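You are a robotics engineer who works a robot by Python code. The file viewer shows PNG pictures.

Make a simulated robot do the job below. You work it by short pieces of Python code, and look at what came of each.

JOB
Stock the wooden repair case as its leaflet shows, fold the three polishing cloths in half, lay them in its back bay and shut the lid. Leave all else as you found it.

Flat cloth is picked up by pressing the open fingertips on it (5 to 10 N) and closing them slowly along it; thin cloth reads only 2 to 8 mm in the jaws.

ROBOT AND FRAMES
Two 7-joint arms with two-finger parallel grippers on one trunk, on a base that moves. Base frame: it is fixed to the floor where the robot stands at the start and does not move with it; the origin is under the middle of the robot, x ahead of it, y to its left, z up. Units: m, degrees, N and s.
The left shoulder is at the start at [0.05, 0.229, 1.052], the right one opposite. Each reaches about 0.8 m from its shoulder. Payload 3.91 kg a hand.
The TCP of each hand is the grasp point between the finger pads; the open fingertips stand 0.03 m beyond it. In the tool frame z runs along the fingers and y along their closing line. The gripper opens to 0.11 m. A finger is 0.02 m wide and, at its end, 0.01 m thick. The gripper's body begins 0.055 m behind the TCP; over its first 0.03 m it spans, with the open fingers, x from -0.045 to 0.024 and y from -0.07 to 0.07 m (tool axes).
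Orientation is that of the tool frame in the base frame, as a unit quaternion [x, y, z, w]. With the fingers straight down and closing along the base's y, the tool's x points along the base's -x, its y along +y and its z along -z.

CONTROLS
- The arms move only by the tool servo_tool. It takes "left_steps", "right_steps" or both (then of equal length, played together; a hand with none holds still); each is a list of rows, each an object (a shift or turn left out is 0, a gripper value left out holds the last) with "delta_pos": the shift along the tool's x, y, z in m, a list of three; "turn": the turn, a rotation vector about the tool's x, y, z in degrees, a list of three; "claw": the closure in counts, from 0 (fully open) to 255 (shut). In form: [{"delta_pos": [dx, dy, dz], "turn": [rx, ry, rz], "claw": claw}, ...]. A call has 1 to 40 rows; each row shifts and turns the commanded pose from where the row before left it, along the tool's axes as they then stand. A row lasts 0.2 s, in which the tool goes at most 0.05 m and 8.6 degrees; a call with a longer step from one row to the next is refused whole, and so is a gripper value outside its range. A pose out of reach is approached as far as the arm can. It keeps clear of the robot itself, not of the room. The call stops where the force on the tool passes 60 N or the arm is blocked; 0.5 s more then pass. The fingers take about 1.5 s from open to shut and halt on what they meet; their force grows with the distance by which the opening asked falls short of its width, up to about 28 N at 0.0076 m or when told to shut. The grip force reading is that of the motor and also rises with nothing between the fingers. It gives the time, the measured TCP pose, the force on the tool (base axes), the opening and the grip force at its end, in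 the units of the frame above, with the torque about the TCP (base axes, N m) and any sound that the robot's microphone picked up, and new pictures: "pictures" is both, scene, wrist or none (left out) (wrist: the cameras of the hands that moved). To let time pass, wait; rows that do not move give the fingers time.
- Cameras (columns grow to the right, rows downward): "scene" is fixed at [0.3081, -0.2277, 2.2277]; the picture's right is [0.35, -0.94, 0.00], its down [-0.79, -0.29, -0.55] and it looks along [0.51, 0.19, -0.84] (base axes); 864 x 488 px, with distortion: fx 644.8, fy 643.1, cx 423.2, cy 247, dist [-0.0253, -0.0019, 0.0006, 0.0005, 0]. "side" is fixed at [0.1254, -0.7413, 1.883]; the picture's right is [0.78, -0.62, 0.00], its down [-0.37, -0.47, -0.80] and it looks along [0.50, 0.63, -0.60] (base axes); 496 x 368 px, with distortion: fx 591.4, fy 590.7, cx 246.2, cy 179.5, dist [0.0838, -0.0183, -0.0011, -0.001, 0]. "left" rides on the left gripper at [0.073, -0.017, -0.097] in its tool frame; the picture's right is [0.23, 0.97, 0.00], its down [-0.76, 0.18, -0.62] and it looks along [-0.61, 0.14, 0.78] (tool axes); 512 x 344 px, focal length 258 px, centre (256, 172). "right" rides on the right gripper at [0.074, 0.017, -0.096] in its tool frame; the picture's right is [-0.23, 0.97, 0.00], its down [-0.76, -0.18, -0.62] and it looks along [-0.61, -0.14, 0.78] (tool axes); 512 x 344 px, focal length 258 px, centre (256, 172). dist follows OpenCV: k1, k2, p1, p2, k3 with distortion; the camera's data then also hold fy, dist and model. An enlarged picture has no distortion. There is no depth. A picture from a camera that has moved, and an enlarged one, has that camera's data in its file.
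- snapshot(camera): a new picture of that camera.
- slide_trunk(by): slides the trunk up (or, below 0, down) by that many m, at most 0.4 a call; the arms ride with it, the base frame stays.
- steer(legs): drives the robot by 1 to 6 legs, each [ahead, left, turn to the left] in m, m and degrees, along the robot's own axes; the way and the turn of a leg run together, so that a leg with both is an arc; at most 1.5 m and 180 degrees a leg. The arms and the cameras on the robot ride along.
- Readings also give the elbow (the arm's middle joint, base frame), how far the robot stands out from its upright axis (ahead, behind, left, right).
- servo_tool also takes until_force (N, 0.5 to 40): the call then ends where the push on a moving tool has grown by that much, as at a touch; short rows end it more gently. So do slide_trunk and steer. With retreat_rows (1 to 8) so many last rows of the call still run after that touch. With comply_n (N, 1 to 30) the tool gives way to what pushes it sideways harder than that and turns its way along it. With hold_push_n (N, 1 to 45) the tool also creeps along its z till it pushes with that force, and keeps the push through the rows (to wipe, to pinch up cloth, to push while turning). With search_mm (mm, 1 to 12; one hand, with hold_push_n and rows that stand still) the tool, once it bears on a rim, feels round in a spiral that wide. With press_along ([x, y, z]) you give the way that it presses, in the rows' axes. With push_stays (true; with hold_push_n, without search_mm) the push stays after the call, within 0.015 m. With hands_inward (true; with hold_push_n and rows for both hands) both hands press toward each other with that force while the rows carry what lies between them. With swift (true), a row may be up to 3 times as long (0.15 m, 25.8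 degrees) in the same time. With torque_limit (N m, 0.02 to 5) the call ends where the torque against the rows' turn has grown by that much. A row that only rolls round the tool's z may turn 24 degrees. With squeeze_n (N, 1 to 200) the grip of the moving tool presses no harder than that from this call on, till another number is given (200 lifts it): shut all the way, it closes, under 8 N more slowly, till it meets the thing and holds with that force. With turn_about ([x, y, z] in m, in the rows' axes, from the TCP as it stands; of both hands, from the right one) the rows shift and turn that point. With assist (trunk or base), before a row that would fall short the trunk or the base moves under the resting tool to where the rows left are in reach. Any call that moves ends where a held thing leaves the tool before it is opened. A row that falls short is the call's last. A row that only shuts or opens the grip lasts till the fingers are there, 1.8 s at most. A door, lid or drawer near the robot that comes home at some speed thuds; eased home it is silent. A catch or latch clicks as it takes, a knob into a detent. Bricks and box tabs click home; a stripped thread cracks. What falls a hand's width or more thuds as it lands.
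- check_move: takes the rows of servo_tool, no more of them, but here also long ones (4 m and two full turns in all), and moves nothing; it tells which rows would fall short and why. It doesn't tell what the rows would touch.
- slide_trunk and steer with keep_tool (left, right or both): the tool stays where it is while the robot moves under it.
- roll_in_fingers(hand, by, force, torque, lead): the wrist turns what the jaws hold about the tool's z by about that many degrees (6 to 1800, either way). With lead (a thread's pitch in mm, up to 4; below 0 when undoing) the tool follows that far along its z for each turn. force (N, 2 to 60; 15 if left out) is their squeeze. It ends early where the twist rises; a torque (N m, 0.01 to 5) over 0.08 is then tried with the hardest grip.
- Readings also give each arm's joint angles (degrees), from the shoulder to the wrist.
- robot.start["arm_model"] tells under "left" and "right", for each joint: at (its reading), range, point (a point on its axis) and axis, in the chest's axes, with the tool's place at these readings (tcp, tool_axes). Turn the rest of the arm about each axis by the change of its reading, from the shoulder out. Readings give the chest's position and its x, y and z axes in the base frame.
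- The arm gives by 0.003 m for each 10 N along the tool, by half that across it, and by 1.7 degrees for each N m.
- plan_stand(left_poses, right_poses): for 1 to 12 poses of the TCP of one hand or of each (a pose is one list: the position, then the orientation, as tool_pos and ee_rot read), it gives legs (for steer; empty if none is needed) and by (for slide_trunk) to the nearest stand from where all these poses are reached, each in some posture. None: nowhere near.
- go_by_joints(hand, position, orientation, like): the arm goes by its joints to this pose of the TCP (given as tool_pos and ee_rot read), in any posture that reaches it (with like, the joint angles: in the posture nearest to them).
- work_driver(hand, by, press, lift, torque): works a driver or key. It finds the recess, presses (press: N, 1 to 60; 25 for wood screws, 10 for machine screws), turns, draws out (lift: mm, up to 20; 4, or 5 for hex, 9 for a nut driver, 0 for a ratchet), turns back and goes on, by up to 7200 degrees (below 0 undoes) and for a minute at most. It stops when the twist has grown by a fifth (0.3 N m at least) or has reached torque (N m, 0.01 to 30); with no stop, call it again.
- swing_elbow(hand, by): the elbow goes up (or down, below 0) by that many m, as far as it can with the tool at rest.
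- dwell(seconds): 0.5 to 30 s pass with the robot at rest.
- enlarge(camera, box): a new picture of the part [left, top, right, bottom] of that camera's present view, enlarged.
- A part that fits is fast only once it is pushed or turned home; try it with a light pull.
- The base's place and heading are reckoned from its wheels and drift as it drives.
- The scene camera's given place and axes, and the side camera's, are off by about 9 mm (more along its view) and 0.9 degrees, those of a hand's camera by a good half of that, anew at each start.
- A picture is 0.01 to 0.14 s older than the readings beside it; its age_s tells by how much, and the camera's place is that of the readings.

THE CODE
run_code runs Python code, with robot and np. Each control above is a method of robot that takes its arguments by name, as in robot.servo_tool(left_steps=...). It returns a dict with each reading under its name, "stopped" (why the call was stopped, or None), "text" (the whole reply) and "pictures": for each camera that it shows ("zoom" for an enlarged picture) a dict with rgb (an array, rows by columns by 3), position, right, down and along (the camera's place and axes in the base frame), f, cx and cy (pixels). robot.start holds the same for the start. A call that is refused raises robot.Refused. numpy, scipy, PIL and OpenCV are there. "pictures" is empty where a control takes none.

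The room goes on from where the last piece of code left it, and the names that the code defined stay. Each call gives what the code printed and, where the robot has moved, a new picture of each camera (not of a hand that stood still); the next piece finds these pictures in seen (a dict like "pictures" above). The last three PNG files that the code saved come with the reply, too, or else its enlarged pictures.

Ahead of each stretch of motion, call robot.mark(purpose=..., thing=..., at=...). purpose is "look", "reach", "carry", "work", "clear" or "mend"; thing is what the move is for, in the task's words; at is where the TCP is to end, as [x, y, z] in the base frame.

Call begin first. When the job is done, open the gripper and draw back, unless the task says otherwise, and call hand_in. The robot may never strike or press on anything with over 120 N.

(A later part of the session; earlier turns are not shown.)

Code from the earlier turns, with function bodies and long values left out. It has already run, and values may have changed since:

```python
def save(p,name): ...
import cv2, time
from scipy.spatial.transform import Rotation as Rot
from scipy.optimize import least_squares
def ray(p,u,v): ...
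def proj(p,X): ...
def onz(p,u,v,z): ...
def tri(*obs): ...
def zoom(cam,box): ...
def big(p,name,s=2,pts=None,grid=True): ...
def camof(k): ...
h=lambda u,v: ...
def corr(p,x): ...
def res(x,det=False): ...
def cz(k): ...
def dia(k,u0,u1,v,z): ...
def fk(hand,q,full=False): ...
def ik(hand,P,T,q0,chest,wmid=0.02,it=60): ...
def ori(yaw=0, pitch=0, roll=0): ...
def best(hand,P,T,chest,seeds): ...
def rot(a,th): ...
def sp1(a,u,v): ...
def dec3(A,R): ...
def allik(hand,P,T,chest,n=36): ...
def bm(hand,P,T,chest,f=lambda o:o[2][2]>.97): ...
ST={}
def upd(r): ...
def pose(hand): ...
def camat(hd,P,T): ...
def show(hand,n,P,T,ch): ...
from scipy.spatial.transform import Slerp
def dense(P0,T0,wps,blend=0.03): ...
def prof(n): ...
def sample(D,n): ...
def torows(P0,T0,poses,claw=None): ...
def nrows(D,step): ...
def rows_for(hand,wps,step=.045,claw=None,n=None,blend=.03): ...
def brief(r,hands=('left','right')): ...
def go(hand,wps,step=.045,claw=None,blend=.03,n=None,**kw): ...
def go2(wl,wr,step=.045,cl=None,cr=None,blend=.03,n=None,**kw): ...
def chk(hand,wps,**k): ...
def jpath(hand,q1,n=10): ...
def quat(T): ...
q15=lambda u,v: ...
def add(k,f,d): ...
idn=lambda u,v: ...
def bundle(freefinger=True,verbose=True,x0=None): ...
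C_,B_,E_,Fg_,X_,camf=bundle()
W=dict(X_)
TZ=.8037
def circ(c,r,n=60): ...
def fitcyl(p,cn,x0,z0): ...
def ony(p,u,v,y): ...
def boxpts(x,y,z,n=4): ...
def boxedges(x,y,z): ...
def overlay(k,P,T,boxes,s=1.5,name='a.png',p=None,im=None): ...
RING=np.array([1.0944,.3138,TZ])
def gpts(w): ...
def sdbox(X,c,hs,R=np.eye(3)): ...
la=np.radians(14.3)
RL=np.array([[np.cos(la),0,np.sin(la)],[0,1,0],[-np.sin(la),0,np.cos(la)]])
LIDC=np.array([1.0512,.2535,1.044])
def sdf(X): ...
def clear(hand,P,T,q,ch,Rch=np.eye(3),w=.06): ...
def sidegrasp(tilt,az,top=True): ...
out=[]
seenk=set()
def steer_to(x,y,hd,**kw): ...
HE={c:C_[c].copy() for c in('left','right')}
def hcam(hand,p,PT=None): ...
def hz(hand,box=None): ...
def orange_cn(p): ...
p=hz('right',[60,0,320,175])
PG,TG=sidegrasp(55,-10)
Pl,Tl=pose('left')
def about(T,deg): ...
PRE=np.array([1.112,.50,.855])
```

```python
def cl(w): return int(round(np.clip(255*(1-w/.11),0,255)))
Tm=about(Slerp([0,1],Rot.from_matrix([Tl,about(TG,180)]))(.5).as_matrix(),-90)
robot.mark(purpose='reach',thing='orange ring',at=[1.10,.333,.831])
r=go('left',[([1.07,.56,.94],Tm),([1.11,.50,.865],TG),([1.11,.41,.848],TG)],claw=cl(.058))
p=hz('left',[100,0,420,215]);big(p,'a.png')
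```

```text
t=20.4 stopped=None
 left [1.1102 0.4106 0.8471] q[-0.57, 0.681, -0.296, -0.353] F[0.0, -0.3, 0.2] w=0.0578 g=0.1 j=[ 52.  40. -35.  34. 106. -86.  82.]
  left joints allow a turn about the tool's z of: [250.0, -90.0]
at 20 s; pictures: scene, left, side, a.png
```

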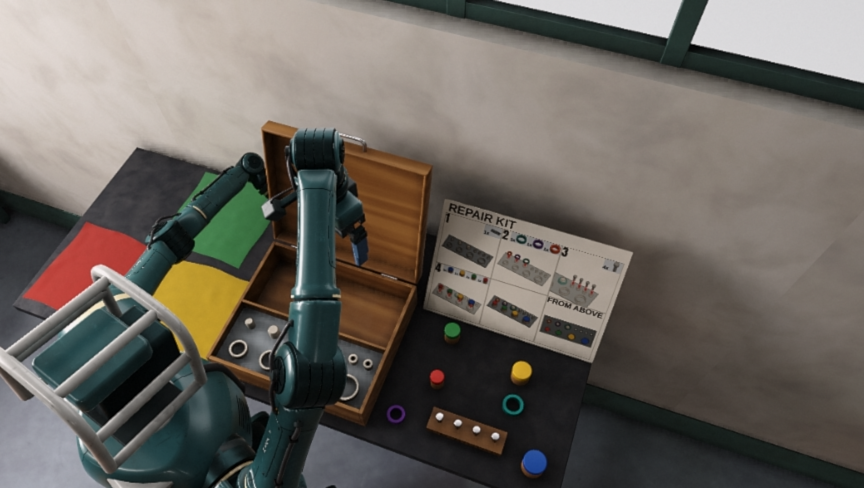

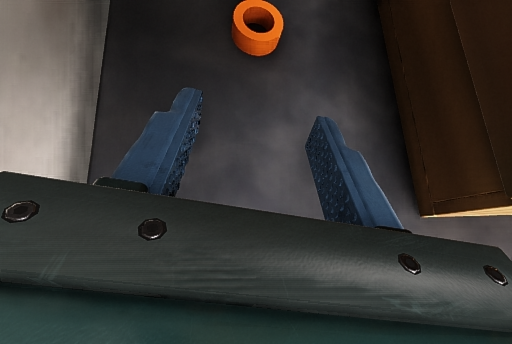

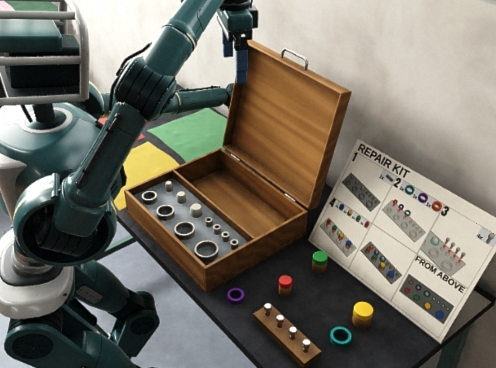

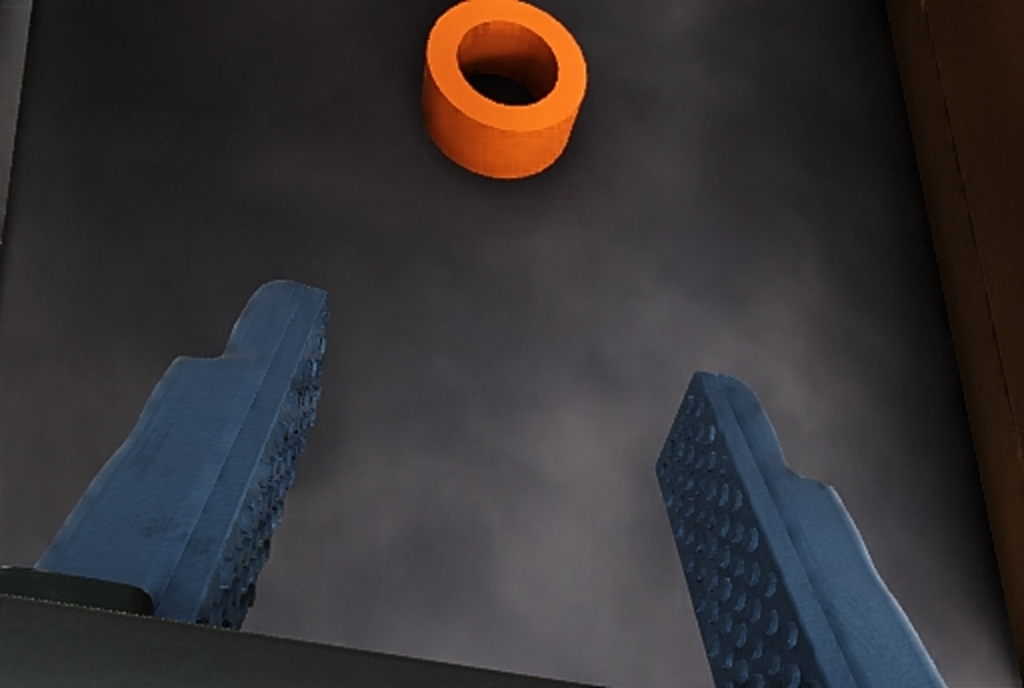

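```python
def fitc(p,cn,x0,free,skip=None):
    # x = cx,cy,z0,r,h ; silhouette support fit
    ang=np.linspace(0,2*np.pi,48,endpoint=False);D=np.stack([np.cos(ang),np.sin(ang)],1)
    H,Wd=p['rgb'].shape[:2];idx=(cn@D.T).argmax(0);ok=(cn[idx,1]>1)&(cn[idx,0]>1)&(cn[idx,0]<Wd-2)&(cn[idx,1]<H-2)
    D=D[ok];sup=(cn@D.T).max(0)+.5;x0=np.array(x0,float)
    def f(v):
        x=x0.copy();x[free]=v
        pts=np.vstack([circ(x[:3],x[3],120),circ([x[0],x[1],x[2]+x[4]],x[3],120)]);return (proj(p,pts)@D.T).max(0)-sup
    s=least_squares(f,x0[free],x_scale=.001,loss='soft_l1');x=x0.copy();x[free]=s.x;return x,round(float(np.abs(s.fun).max()),2)
p=hz('left',[215,0,301,58]);cn=orange_cn(p)
print(fitc(p,cn,[1.09,.32,TZ,.0165,.014],[0,1,3,4]));print(fitc(p,cn,[1.09,.32,TZ,.0165,.014],[0,1,2,4]))
p=hz('left');print('case corner b',onz(p,420,216,TZ),'table edge',onz(p,110,5,TZ),onz(p,88,180,TZ))
def chest():
    return np.array(ST['chest position']),np.array(ST['chest axes']).T
print(ST['chest axes'])
ch=np.array(ST['chest position']);Rc=rot(np.array([0,0,1.]),np.radians(ST['robot x, y, heading'][2]))
print(clear('left',*pose('left'),ST['left_joint angles'],ch,Rc),ST['left_elbow'])
for mg,q,el in allik('left',Rc.T@(PG-ch),Rc.T@TG,np.zeros(3),24):
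    if q[5]<0: print(q.round(0),(Rc@el+ch).round(2),clear('left',PG,TG,q,ch,Rc))
```

```text
(array([1.0968, 0.3038, 0.8037, 0.0167, 0.014 ]), 25.38)
(array([1.0971, 0.3052, 0.8052, 0.0165, 0.0139]), 25.38)
case corner b [0.9926 0.434  0.8037] table edge [1.1927 0.2915 0.8037] [1.193  0.409  0.8037]
[[0.9043, -0.4269, 0.0001], [0.4269, 0.9043, -0.0001], [0.0, 0.0001, 1.0]]
[0.0298 0.0085 0.0652 0.0269] [0.8439, 0.592, 1.014]
[ 54.  37. -49.  40. 115. -75.  87.] [0.85 0.57 1.01] [0.0135 0.0215 0.0508 0.0173]
[ 50.  33. -32.  40. 101. -79.  89.] [0.84 0.56 0.99] [0.0135 0.0215 0.0508 0.0173]
[ 59.  39. -66.  40. 130. -70.  84.] [0.85 0.58 1.03] [0.0135 0.0215 0.0508 0.0173]
[ 47.  28. -17.  40.  87. -85.  89.] [0.83 0.54 0.98] [0.0135 0.0215 0.0508 0.0155]
[ 46.  23.  -3.  40.  73. -90.  88.] [0.83 0.52 0.97] [0.0135 0.0215 0.0445 0.0101]
[ 78.   5. 122.  40. -61. -94.  51.] [0.87 0.42 1.08] [ 0.0135  0.0215  0.0508 -0.025 ]
[ 47.  18.  11.  40.  59. -94.  86.] [0.83 0.5  0.96] [0.0135 0.0215 0.0368 0.0041]
[ 65.  41. -85.  40. 146. -67.  80.] [0.86 0.58 1.05] [0.0135 0.0215 0.0508 0.0173]
[ 74.   2. 108.  40. -46. -98.  54.] [0.86 0.41 1.06] [ 0.0135  0.0215  0.0508 -0.0274]
[ 48.  13.  25.  40.  44. -99.  83.] [0.82 0.48 0.97] [ 0.0135  0.0215  0.0259 -0.0022]
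[  69.    1.   94.   40.  -32. -101.   58.] [0.85 0.41 1.04] [ 0.0135  0.0215  0.0508 -0.0277]
[  51.    9.   39.   40.   29. -102.   78.] [0.83 0.46 0.97] [ 0.0135  0.0215  0.0253 -0.0099]
[  64.    2.   80.   40.  -17. -103.   63.] [0.84 0.41 1.02] [ 0.0135  0.0215  0.0443 -0.026 ]
[  55.    6.   52.   40.   14. -104.   73.] [0.83 0.44 0.98] [ 0.0135  0.0215  0.0324 -0.0168]
[ 82.   8. 136.  40. -75. -89.  49.] [0.87 0.43 1.1 ] [ 0.0135  0.0215  0.0508 -0.0206]
[  59.    3.   66.   40.   -1. -104.   68.] [0.84 0.43 1.  ] [ 0.0135  0.0215  0.0377 -0.0222]
[  72.   40. -103.   40.  162.  -64.   75.] [0.87 0.58 1.07] [0.0135 0.0215 0.0508 0.0173]
at 20 s; pictures: 065_zoom.png
```

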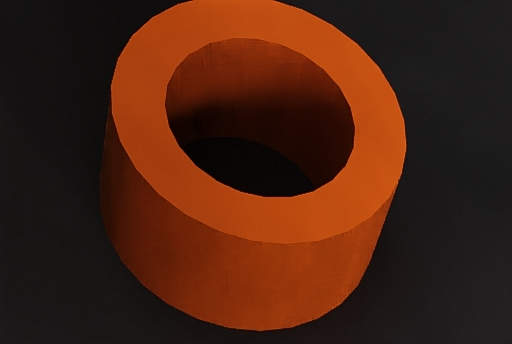

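```python
RING=np.array([1.097,.305,.8045]);PG,TG=sidegrasp(55,-10);PG[2]+=.002;print(PG)
robot.mark(purpose='reach',thing='orange ring',at=[float(v) for v in PG])
r=go('left',[(PG+[.007,.04,.005],TG),(PG,TG)],step=.02,until_force=6)
p=hz('left',[170,40,350,160]);big(p,'a.png')
```

```text
[1.0999 0.3213 0.8328]
t=24.4 stopped=None
 left [1.1002 0.3208 0.8333] q[-0.573, 0.677, -0.296, -0.354] F[0.0, -0.7, 0.7] w=0.0578 g=0.1 j=[ 51.  33. -36.  39. 103. -78.  89.]
  left joints allow a turn about the tool's z of: [260.0, -80.0]
at 24 s; pictures: scene, left, side, a.png
```

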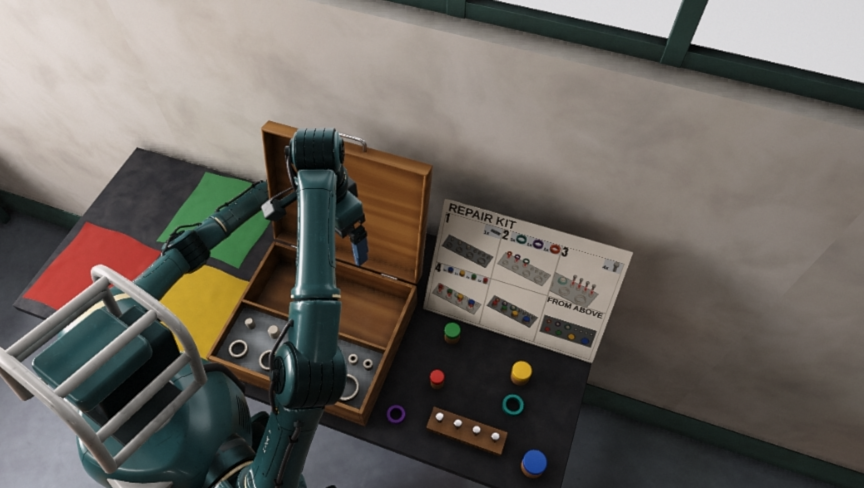

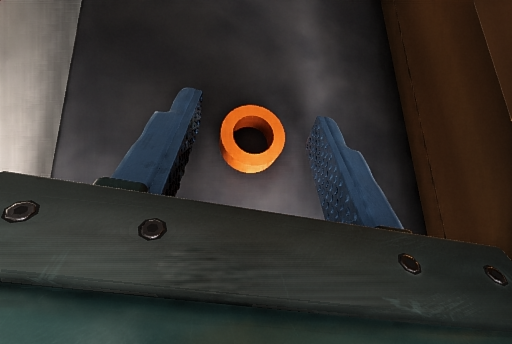

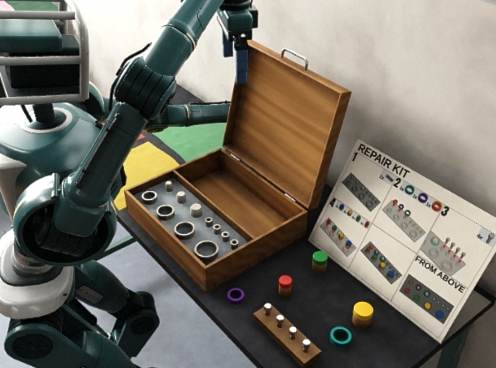

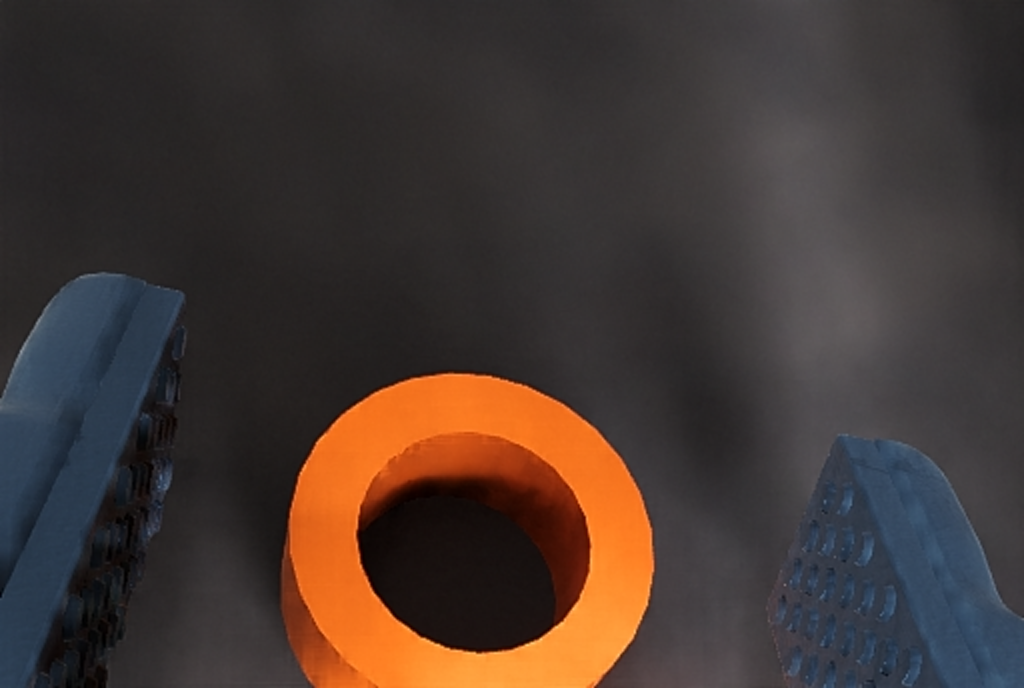

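```python
from scipy.ndimage import map_coordinates,gaussian_filter
def edgepts(p,c,r,rng_px=10,n=72,sign=0,ch=None,arc=None,Rm=None,minq=.25):
    im=p['rgb'].astype(float);im=gaussian_filter(im,(1,1,0))
    a=np.linspace(0,2*np.pi,n,endpoint=False);Rm=np.eye(3) if Rm is None else Rm
    mk=lambda a:np.array(c)+r*np.stack([np.cos(a),np.sin(a),0*a],1)@Rm.T
    uv=proj(p,mk(a));tg=proj(p,mk(a+.01))-uv;nr=np.stack([tg[:,1],-tg[:,0]],1);nr/=np.linalg.norm(nr,axis=1)[:,None]
    if ((uv-uv.mean(0))*nr).sum()<0: nr=-nr
    s=np.arange(-rng_px,rng_px+.01,.25);out=[];H,Wd=im.shape[:2]
    for i in range(n):
        if arc is not None and not arc(a[i],nr[i]): continue
        q=uv[i]+s[:,None]*nr[i]
        if q.min()<1 or q[:,0].max()>Wd-2 or q[:,1].max()>H-2: continue
        v=np.stack([map_coordinates(im[...,k],[q[:,1],q[:,0]],order=1) for k in range(3)],1)
        g=v[4:]-v[:-4]
        g=np.linalg.norm(g,axis=1) if sign==0 else sign*(g@(np.array(ch) if ch is not None else np.ones(3)/1.7))
        j=g.argmax()
        if 0<j<len(g)-1: out.append((*(uv[i]+s[j+2]*nr[i]),g[j]))
    out=np.array(out)
    if len(out)==0: return np.zeros((0,2))
    return out[out[:,2]>minq*np.median(out[:,2]),:2]
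def planepts(p,uv,z):
    d=((uv[:,0]-p['cx'])/p['f'])[:,None]*p['right']+((uv[:,1]-p['cy'])/p['f'])[:,None]*p['down']+p['along']
    return p['position']+d*((z-p['position'][2])/d[:,2])[:,None]
def fitrings(p,c,radii,signs,rngs=(14,6,3),ch=None,arcs=None,name=None):
    c=np.array(c,float);radii=list(radii);arcs=arcs or [None]*len(radii)
    for rg_ in rngs:
        E=[edgepts(p,c,r,rg_,sign=s,ch=ch,arc=a) for r,s,a in zip(radii,signs,arcs)];Q=[planepts(p,e,c[2])[:,:2] for e in E]
        f=lambda x:np.concatenate([np.linalg.norm(q-x[:2],axis=1)-x[2+i] for i,q in enumerate(Q)])
        s=least_squares(f,np.r_[c[:2],radii],loss='cauchy',f_scale=.00015,x_scale=.001);c[:2]=s.x[:2];radii=list(s.x[2:])
    if name: big(p,name,pts=np.vstack(E))
    return c,np.array(radii),round(float(np.median(np.abs(s.fun))*1000),3),len(s.fun)
p=hz('left',[195,95,315,176])
c0=onz(p,*proj(p,onz(hz('left'),252,135,.8185))[0],.8185)
c,rad,e,n=fitrings(p,c0,[.0165,.0105],[-1,1],name='a.png');print(c,rad,e,n)
P,T=pose('left');print('in tool',T.T@(c-P))
p2=hz('left',[170,40,350,160]);print(proj(p2,[P+T@np.array([.0015+sx*.0096,sy*.0289,.0296]) for sx,sy in((1,-1),(1,1),(-1,1))])*2+.5)
```

```text
[1.0973 0.3025 0.8185] [0.0166 0.0107] 0.029 126
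in tool [-0.0015 -0.0003  0.0237]
[[179.0573 313.6117]
 [820.2105 450.1374]
 [750.2193 623.0647]]
at 24 s; pictures: a.png
```

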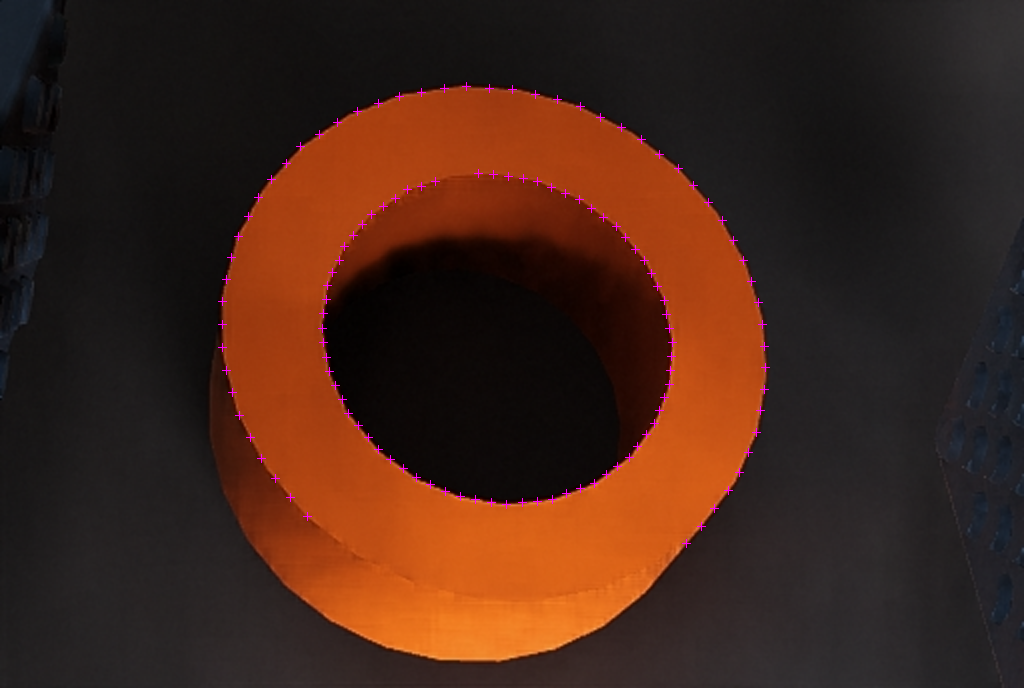

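```python
def grip(hand,claw,pre=None,**kw):
    rows=(pre or [])+[{'claw':int(claw)}]
    r=upd(robot.servo_tool(**{hand+'_steps':rows},**kw));brief(r,(hand,));return r
P,T=pose('left')
r=grip('left',255,pre=rows_for('left',[(P+[0,-.001,-.001],T)],n=1),squeeze_n=20)
p=hz('left',[195,95,315,176])
c,rad,e,n=fitrings(p,[1.0973,.3025,.8185],[.0165,.0105],[-1,1],name='a.png');print(c,rad,e,n)
P,T=pose('left');offO=T.T@(c-P);print('in tool',offO)
ch=np.array(ST['chest position'])
for az in(-10,0,15,30):
    Tp=Rot.from_euler('z',az+10,degrees=True).as_matrix()@T;Pp=W['peg1']+[0,0,.03]-Tp@offO
    print(az,Pp);chk('left',[([1.11,.41,.848],T),([1.108,.52,.87],T),([.92,.53,.96],Tp),(Pp,Tp)])
```

```text
t=26.0 stopped=None
 left [1.1    0.3199 0.8324] q[-0.573, 0.677, -0.296, -0.354] F[0.2, -0.5, 0.2] w=0.0274 g=11.9 j=[ 51.  32. -35.  39. 103. -78.  89.]
  left joints allow a turn about the tool's z of: [260.0, -80.0]
[1.0988 0.3025 0.8185] [0.0167 0.0115] 0.098 63
in tool [-0.0014 -0.0018  0.0222]
-10 [0.7773 0.4106 0.9312]
every row is in reach
0 [0.7743 0.4106 0.9312]
every row is in reach
15 [0.7698 0.4095 0.9312]
left hand would fall short: row 15, 16 (row 15: joint 4 at its end (1 is at the shoulder); short by 0.026 m and 0.0 degrees; the last pose is in reach with the trunk moved by 0.05 m; with assist the robot looks for a place from which the rows are in reach)
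30 [0.7658 0.4073 0.9312]
left hand would fall short: row 14, 15, 16 (row 14: joint 4 at its end (1 is at the shoulder); short by 0.043 m and 0.0 degrees; the last pose is in reach with the trunk moved by 0.1 m; with assist the robot looks for a place from which the rows are in reach)
at 26 s; pictures: scene, left, side, a.png
```

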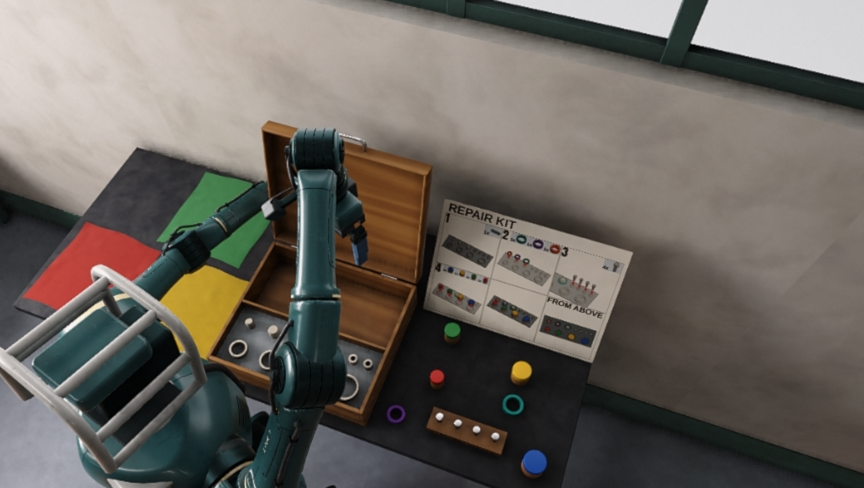

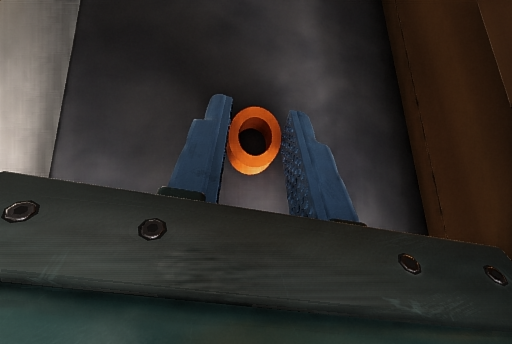

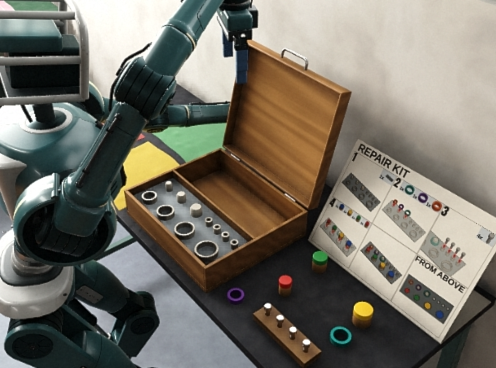

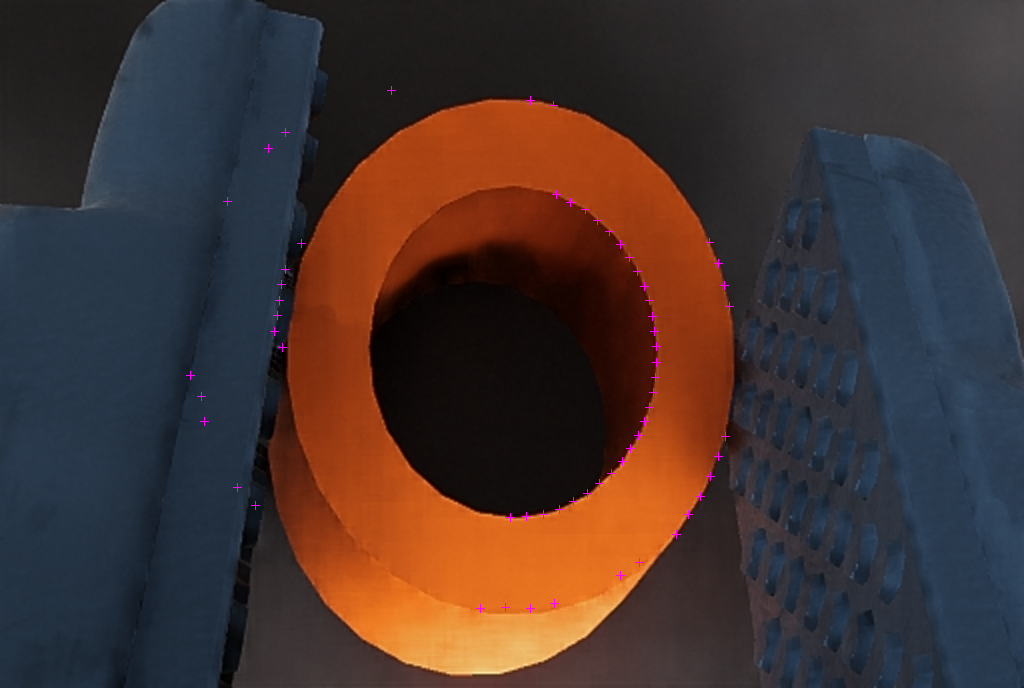

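```python
robot.mark(purpose='carry',thing='orange ring',at=[.775,.41,.89])
r=grip('left',255,squeeze_n=4)
p=hz('left',[195,95,315,176]);big(p,'a.png')
```

```text
t=26.6 stopped=None
 left [1.1    0.3198 0.8324] q[-0.573, 0.677, -0.296, -0.354] F[0.2, -0.3, 0.2] w=0.0281 g=5.8 j=[ 51.  32. -35.  39. 103. -78.  89.]
  left joints allow a turn about the tool's z of: [260.0, -80.0]
at 27 s; pictures: scene, side, a.png
```

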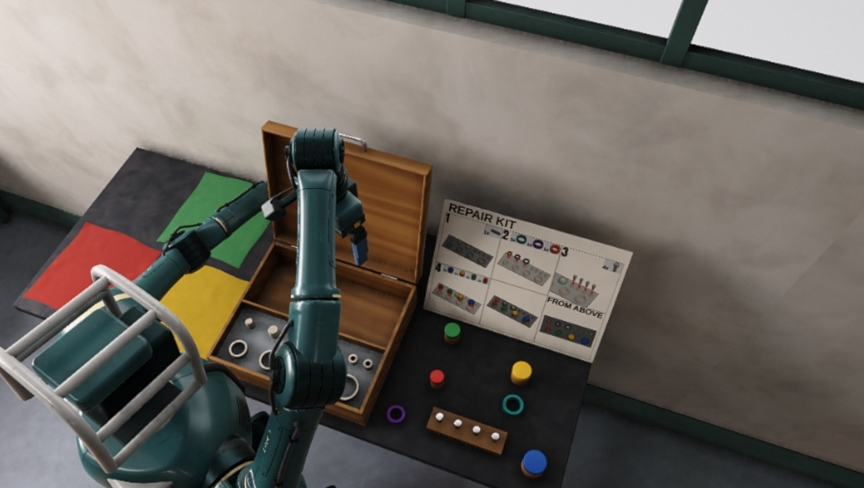

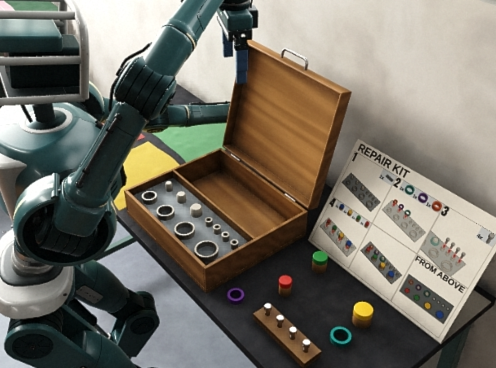

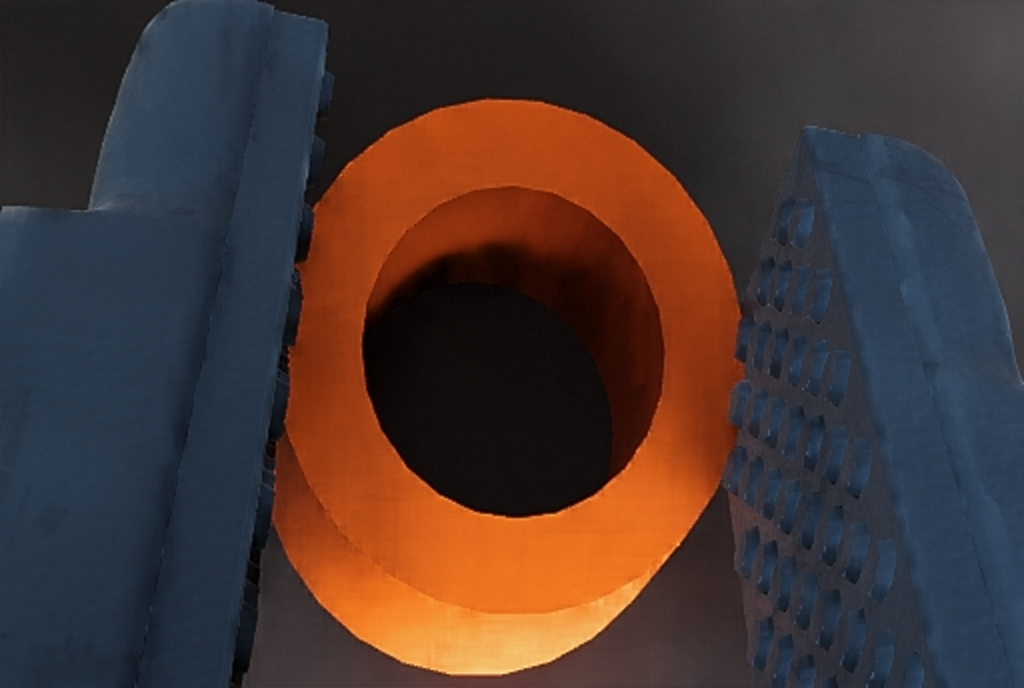

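```python
P,T=pose('left');offO=np.array([-.0014,-.0003,.0222])
Tp=Rot.from_euler('z',6,degrees=True).as_matrix()@T;Pp=W['peg1']+[0.003,.028,.036]-Tp@offO
wp=[(P+[.004,.02,.008],T),([1.111,.41,.848],T),([1.108,.53,.875],T),([.92,.53,.95],Tp),(Pp,Tp)]
r=go('left',wp,step=.04,blend=.05)
p=hz('left',[130,0,400,181]);big(p,'a.png',pts=proj(p,[W[n] for n in('peg1','peg2','cup1','cup2')]))
```

```text
t=30.7 stopped=None
 left [0.7797 0.4398 0.9353] q[-0.606, 0.647, -0.315, -0.339] F[-0.2, -0.2, 0.3] w=0.0294 g=5.9 j=[ 42. 110. -80. 138. 151. -27.  82.]
  left joints allow a turn about the tool's z of: [290.0, -100.0]
at 31 s; pictures: scene, left, side, a.png
```

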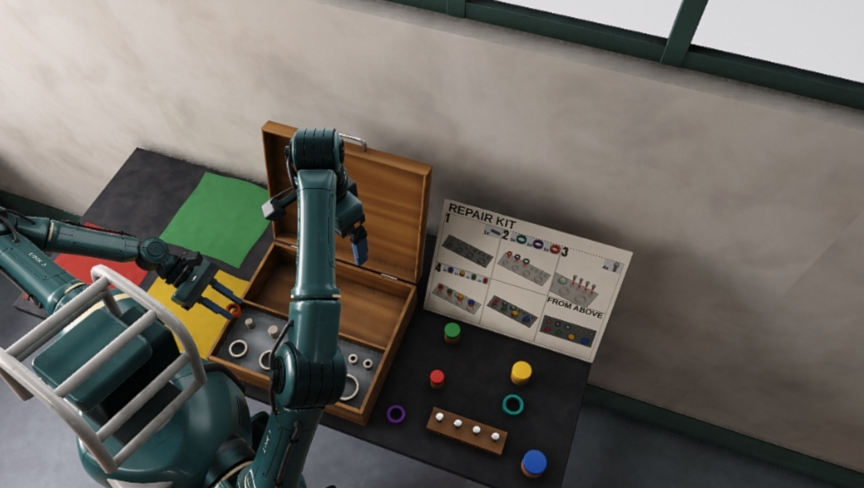

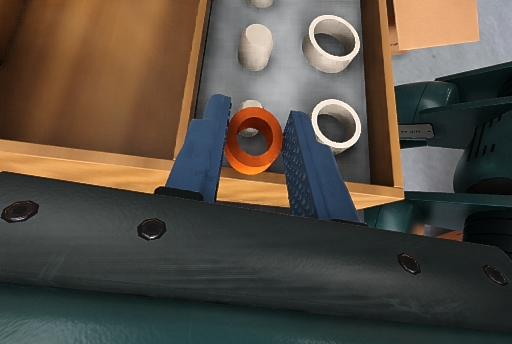

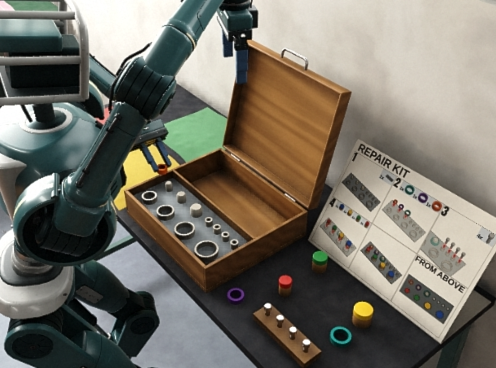

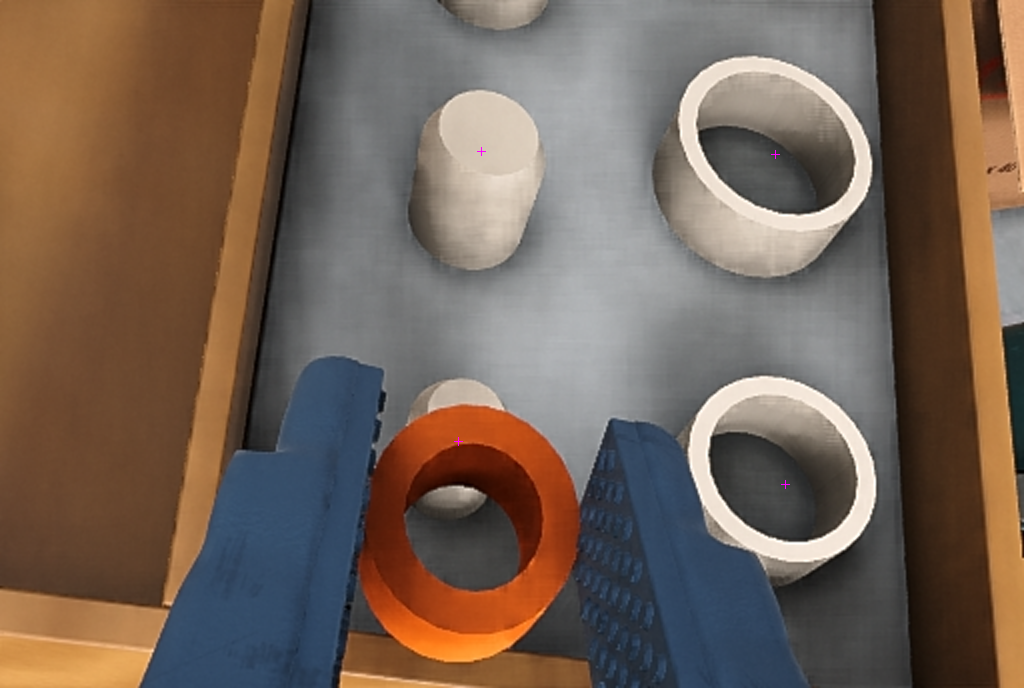

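```python
p=hz('left',[200,0,400,170]);allE=[]
def fitat(p,pc,uv,z,radii,signs,**k):
    c,rad,e,n=fitrings(p,onz(pc,*uv,z),radii,signs,**k);return c,rad,e,n
pc=hz('left');M={}
for n,uv,radii,signs in [('cup1',(336.5,124),[.0215,.0162],[-1,1]),('cup2',(334,37.5),[.0237,.0193],[-1,1]),('peg2',(259,34.5),[.0095],[0])]:
    M[n]=fitat(p,pc,uv,W[n][2],radii,signs,rngs=(6,3,2));print(n,*M[n],M[n][0]-W[n])
def solvet(p,M,names):
    uv=np.array([proj(p,M[n][0])[0] for n in names]);X=np.array([W[n] for n in names])
    s=least_squares(lambda t:(proj(p,X+t)-uv).ravel(),np.zeros(3),x_scale=.001);return s.x,np.abs(s.fun).max()
t_,e=solvet(p,M,list(M));print(t_,e)
P,T=pose('left');cR=P+T@offO
pts=np.vstack([proj(p,circ(M[n][0],r_,24)) for n in M for r_ in M[n][1]]+[proj(p,circ(W['peg1']+t_,.0065,16)),proj(p,circ(cR,.0107,24)),proj(p,circ(cR,.0166,24))])
big(p,'a.png',s=2.5,pts=pts);print(cR,W['peg1']+t_)
```

```text
cup1 [0.7097 0.3834 0.8783] [0.02   0.0158] 0.091 136 [ 0.0002 -0.0037  0.    ]
cup2 [0.7089 0.3037 0.8782] [0.023  0.0188] 0.098 137 [-0.0005 -0.0035  0.    ]
peg2 [0.7745 0.3258 0.8874] [0.0099] 0.094 58 [-0.0012 -0.0049  0.    ]
[-0.0009 -0.0048 -0.0009] 1.935652481189777
[0.7788 0.4224 0.9215] [0.7752 0.3884 0.8864]
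at 31 s; pictures: a.png
```

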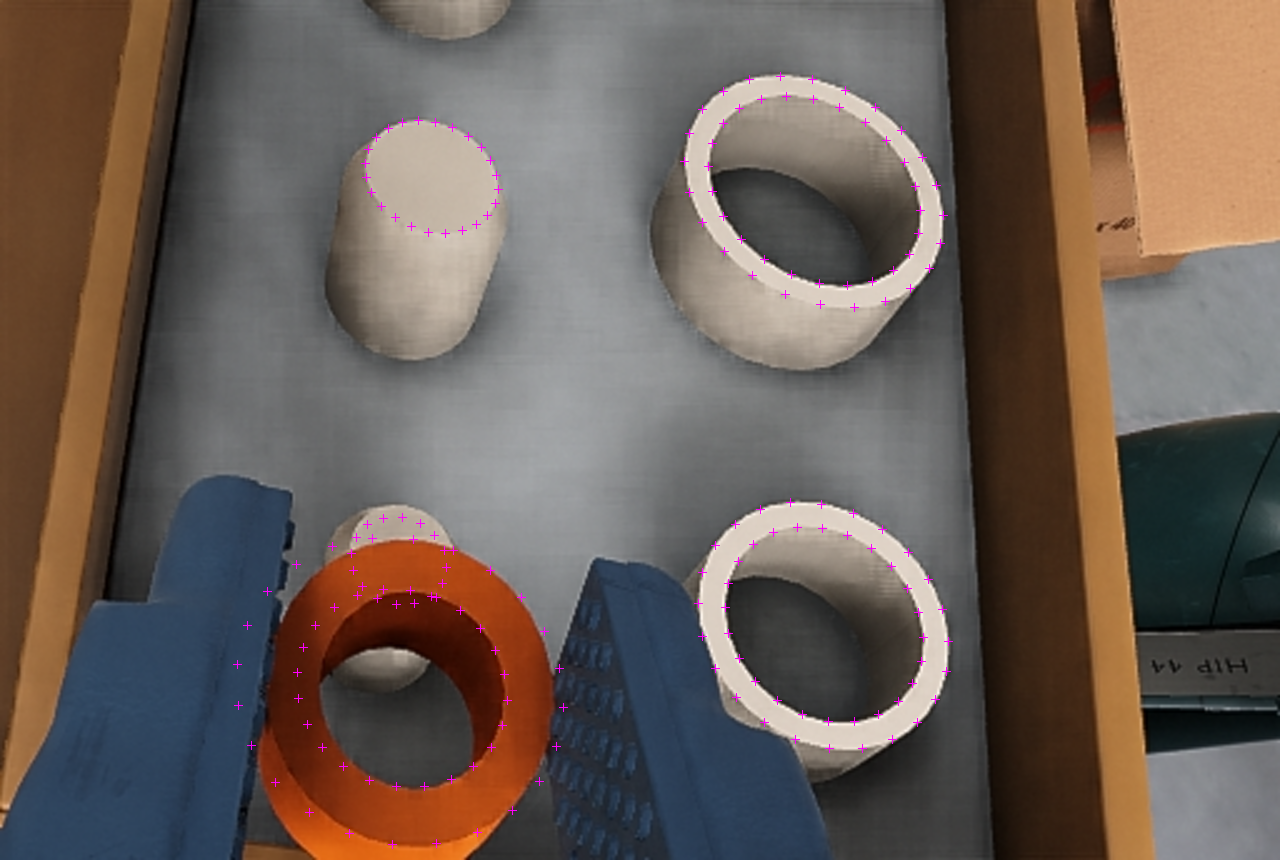

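```python
offO=np.array([-.0014,.0008,.0222]);P,T=pose('left');pg=np.array([.7752,.3877,.8865])
r=go('left',[(pg+[0,0,.025]-T@offO,T),(pg+[0,0,.018]-T@offO,T)],step=.02,blend=.008)
r=go('left',[(pg+[0,0,-.0095]-T@offO,T)],step=.006,until_force=4)
p=hz('left',[170,60,350,181]);big(p,'a.png')
```

```text
t=31.7 stopped=None
 left [0.7779 0.4042 0.9192] q[-0.606, 0.646, -0.316, -0.339] F[0.0, -0.2, 0.4] w=0.0294 g=6.1 j=[ 34. 102. -72. 139. 140. -19.  94.]
  left joints allow a turn about the tool's z of: [280.0, -100.0]
t=33.0 stopped=stopped in row 3 (left hand): the force on the tool changed by as much as was asked; the commanded pose now lies on the row's line, as far along as the tool got
 left [0.7779 0.4051 0.9118] q[-0.607, 0.648, -0.313, -0.337] F[0.5, -0.4, -1.1] w=0.031 g=5.7 j=[ 33. 101. -72. 139. 139. -18.  94.]
  left joints allow a turn about the tool's z of: [280.0, -100.0]
  stopped in row 3 (left hand): the force on the tool changed by as much as was asked; the commanded pose now lies on the row's line, as far along as the tool got
at 33 s; pictures: scene, left, side, a.png
```

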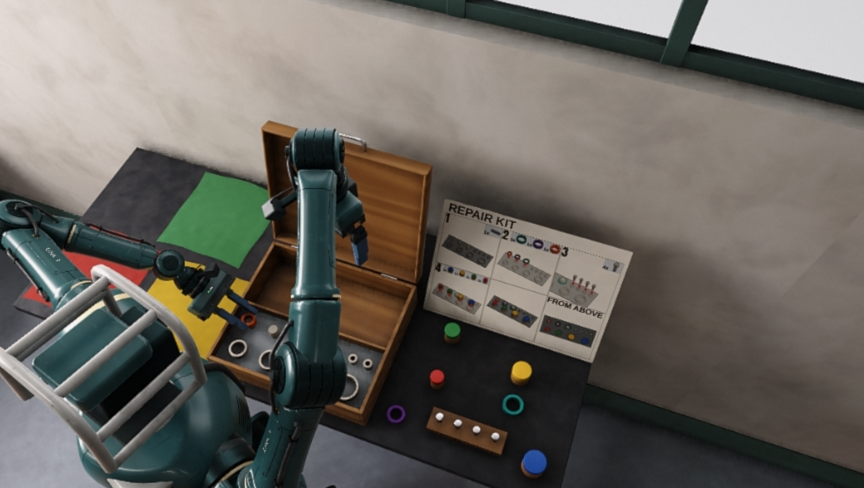

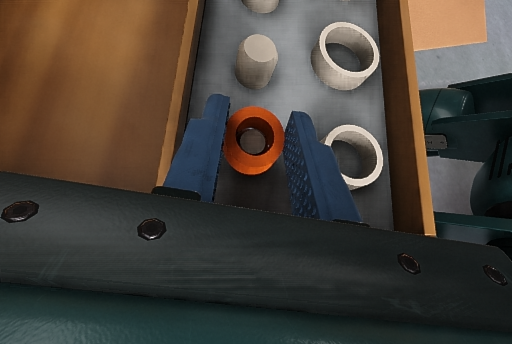

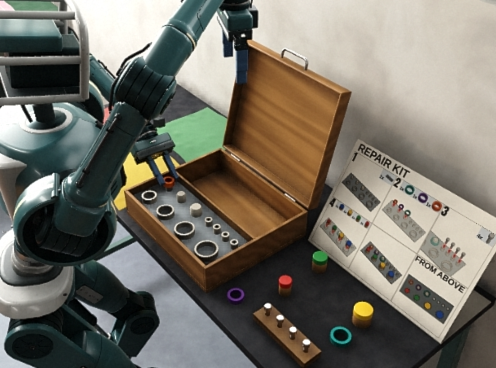

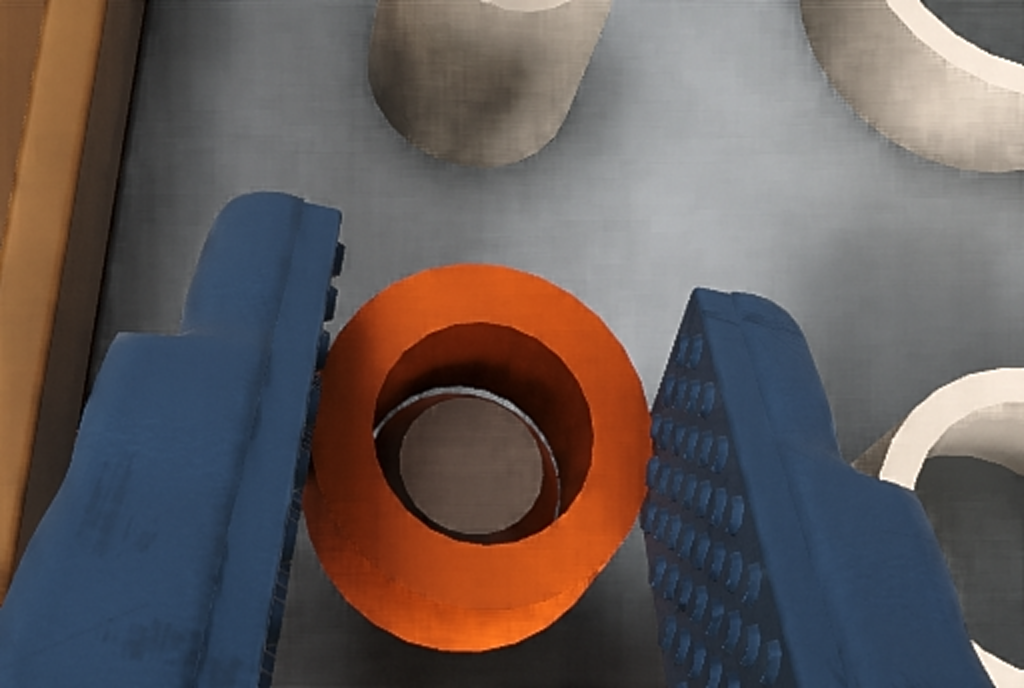

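```python
P,T=pose('left')
r=go('left',[(np.array([.7777,.4042,.8915]),T)],step=.006,until_force=7)
p=hz('left',[170,60,350,181]);big(p,'a.png')
```

```text
t=34.1 stopped=stopped in row 3 (left hand): the force on the tool changed by as much as was asked; the commanded pose now lies on the row's line, as far along as the tool got
 left [0.7779 0.4047 0.9104] q[-0.607, 0.648, -0.313, -0.338] F[-0.2, -1.1, -1.7] w=0.0323 g=5.9 j=[ 33. 100. -72. 138. 138. -18.  94.]
  left joints allow a turn about the tool's z of: [280.0, -100.0]
  stopped in row 3 (left hand): the force on the tool changed by as much as was asked; the commanded pose now lies on the row's line, as far along as the tool got
at 34 s; pictures: scene, side, a.png
```

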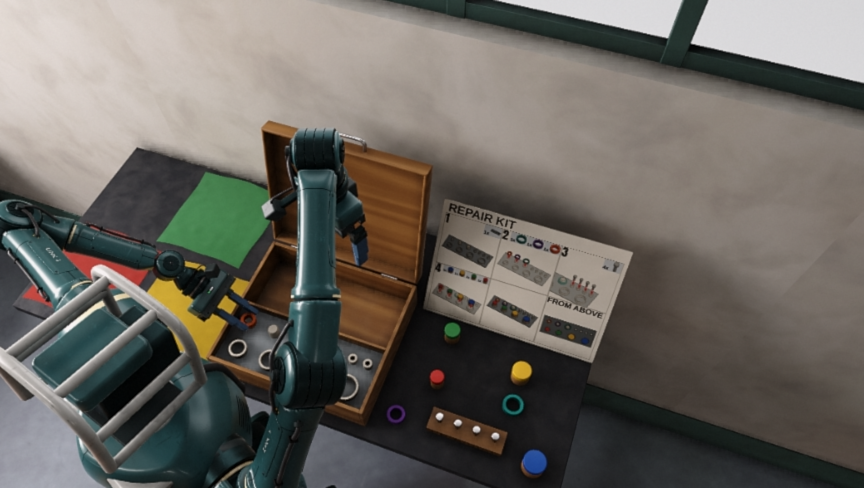

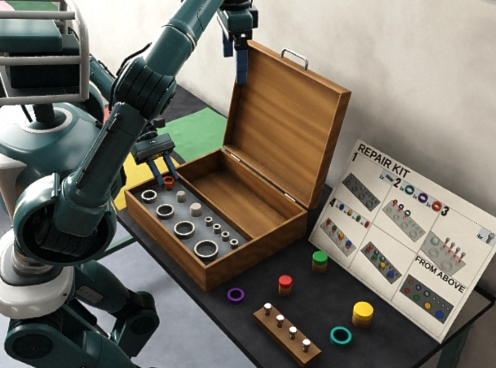

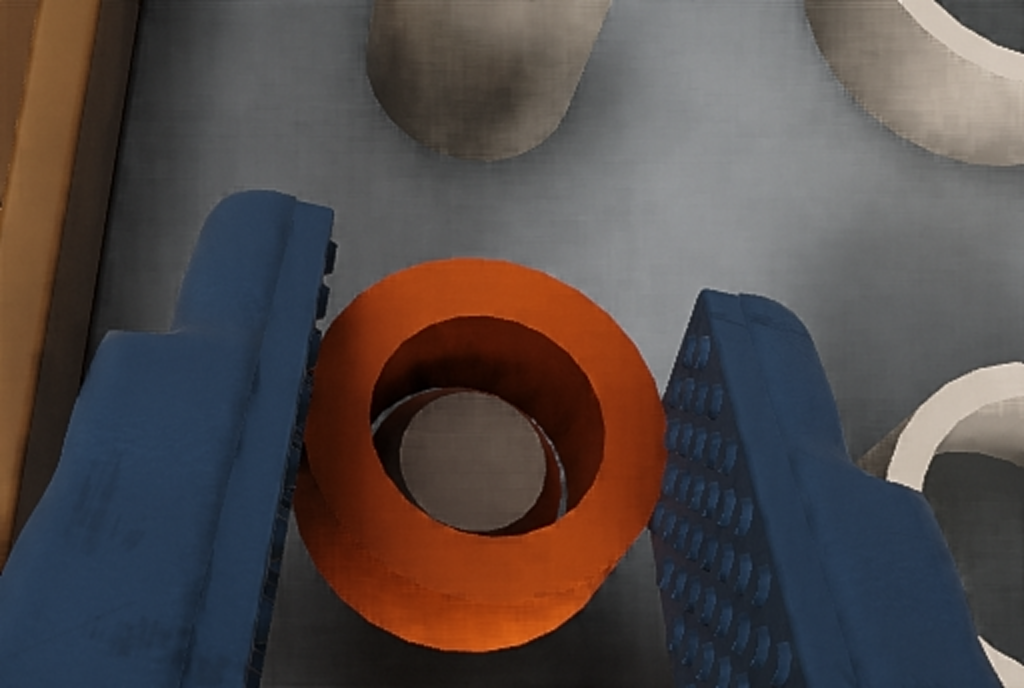

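```python
robot.mark(purpose='work',thing='orange ring',at=[.7777,.4042,.889])
P,T=pose('left')
r=go('left',[(np.array([.7777,.4042,.8895]),T)],step=.004,until_force=24,squeeze_n=16,claw=255)
print(r['left_wrist_torque'])
p=hz('left',[170,60,350,181]);big(p,'a.png');save(zoom('side',[130,150,212,212]),'b.png')
```

```text
t=35.8 stopped=None
 left [0.7777 0.4046 0.8936] q[-0.604, 0.647, -0.318, -0.34] F[-0.3, 2.6, 10.0] w=0.033 g=18.0 j=[ 33.  98. -76. 136. 141. -17.  88.]
  left joints allow a turn about the tool's z of: [270.0, -100.0]
[0.05, 0.0, 0.02]
at 36 s; pictures: scene, left, side, a.png, b.png
```

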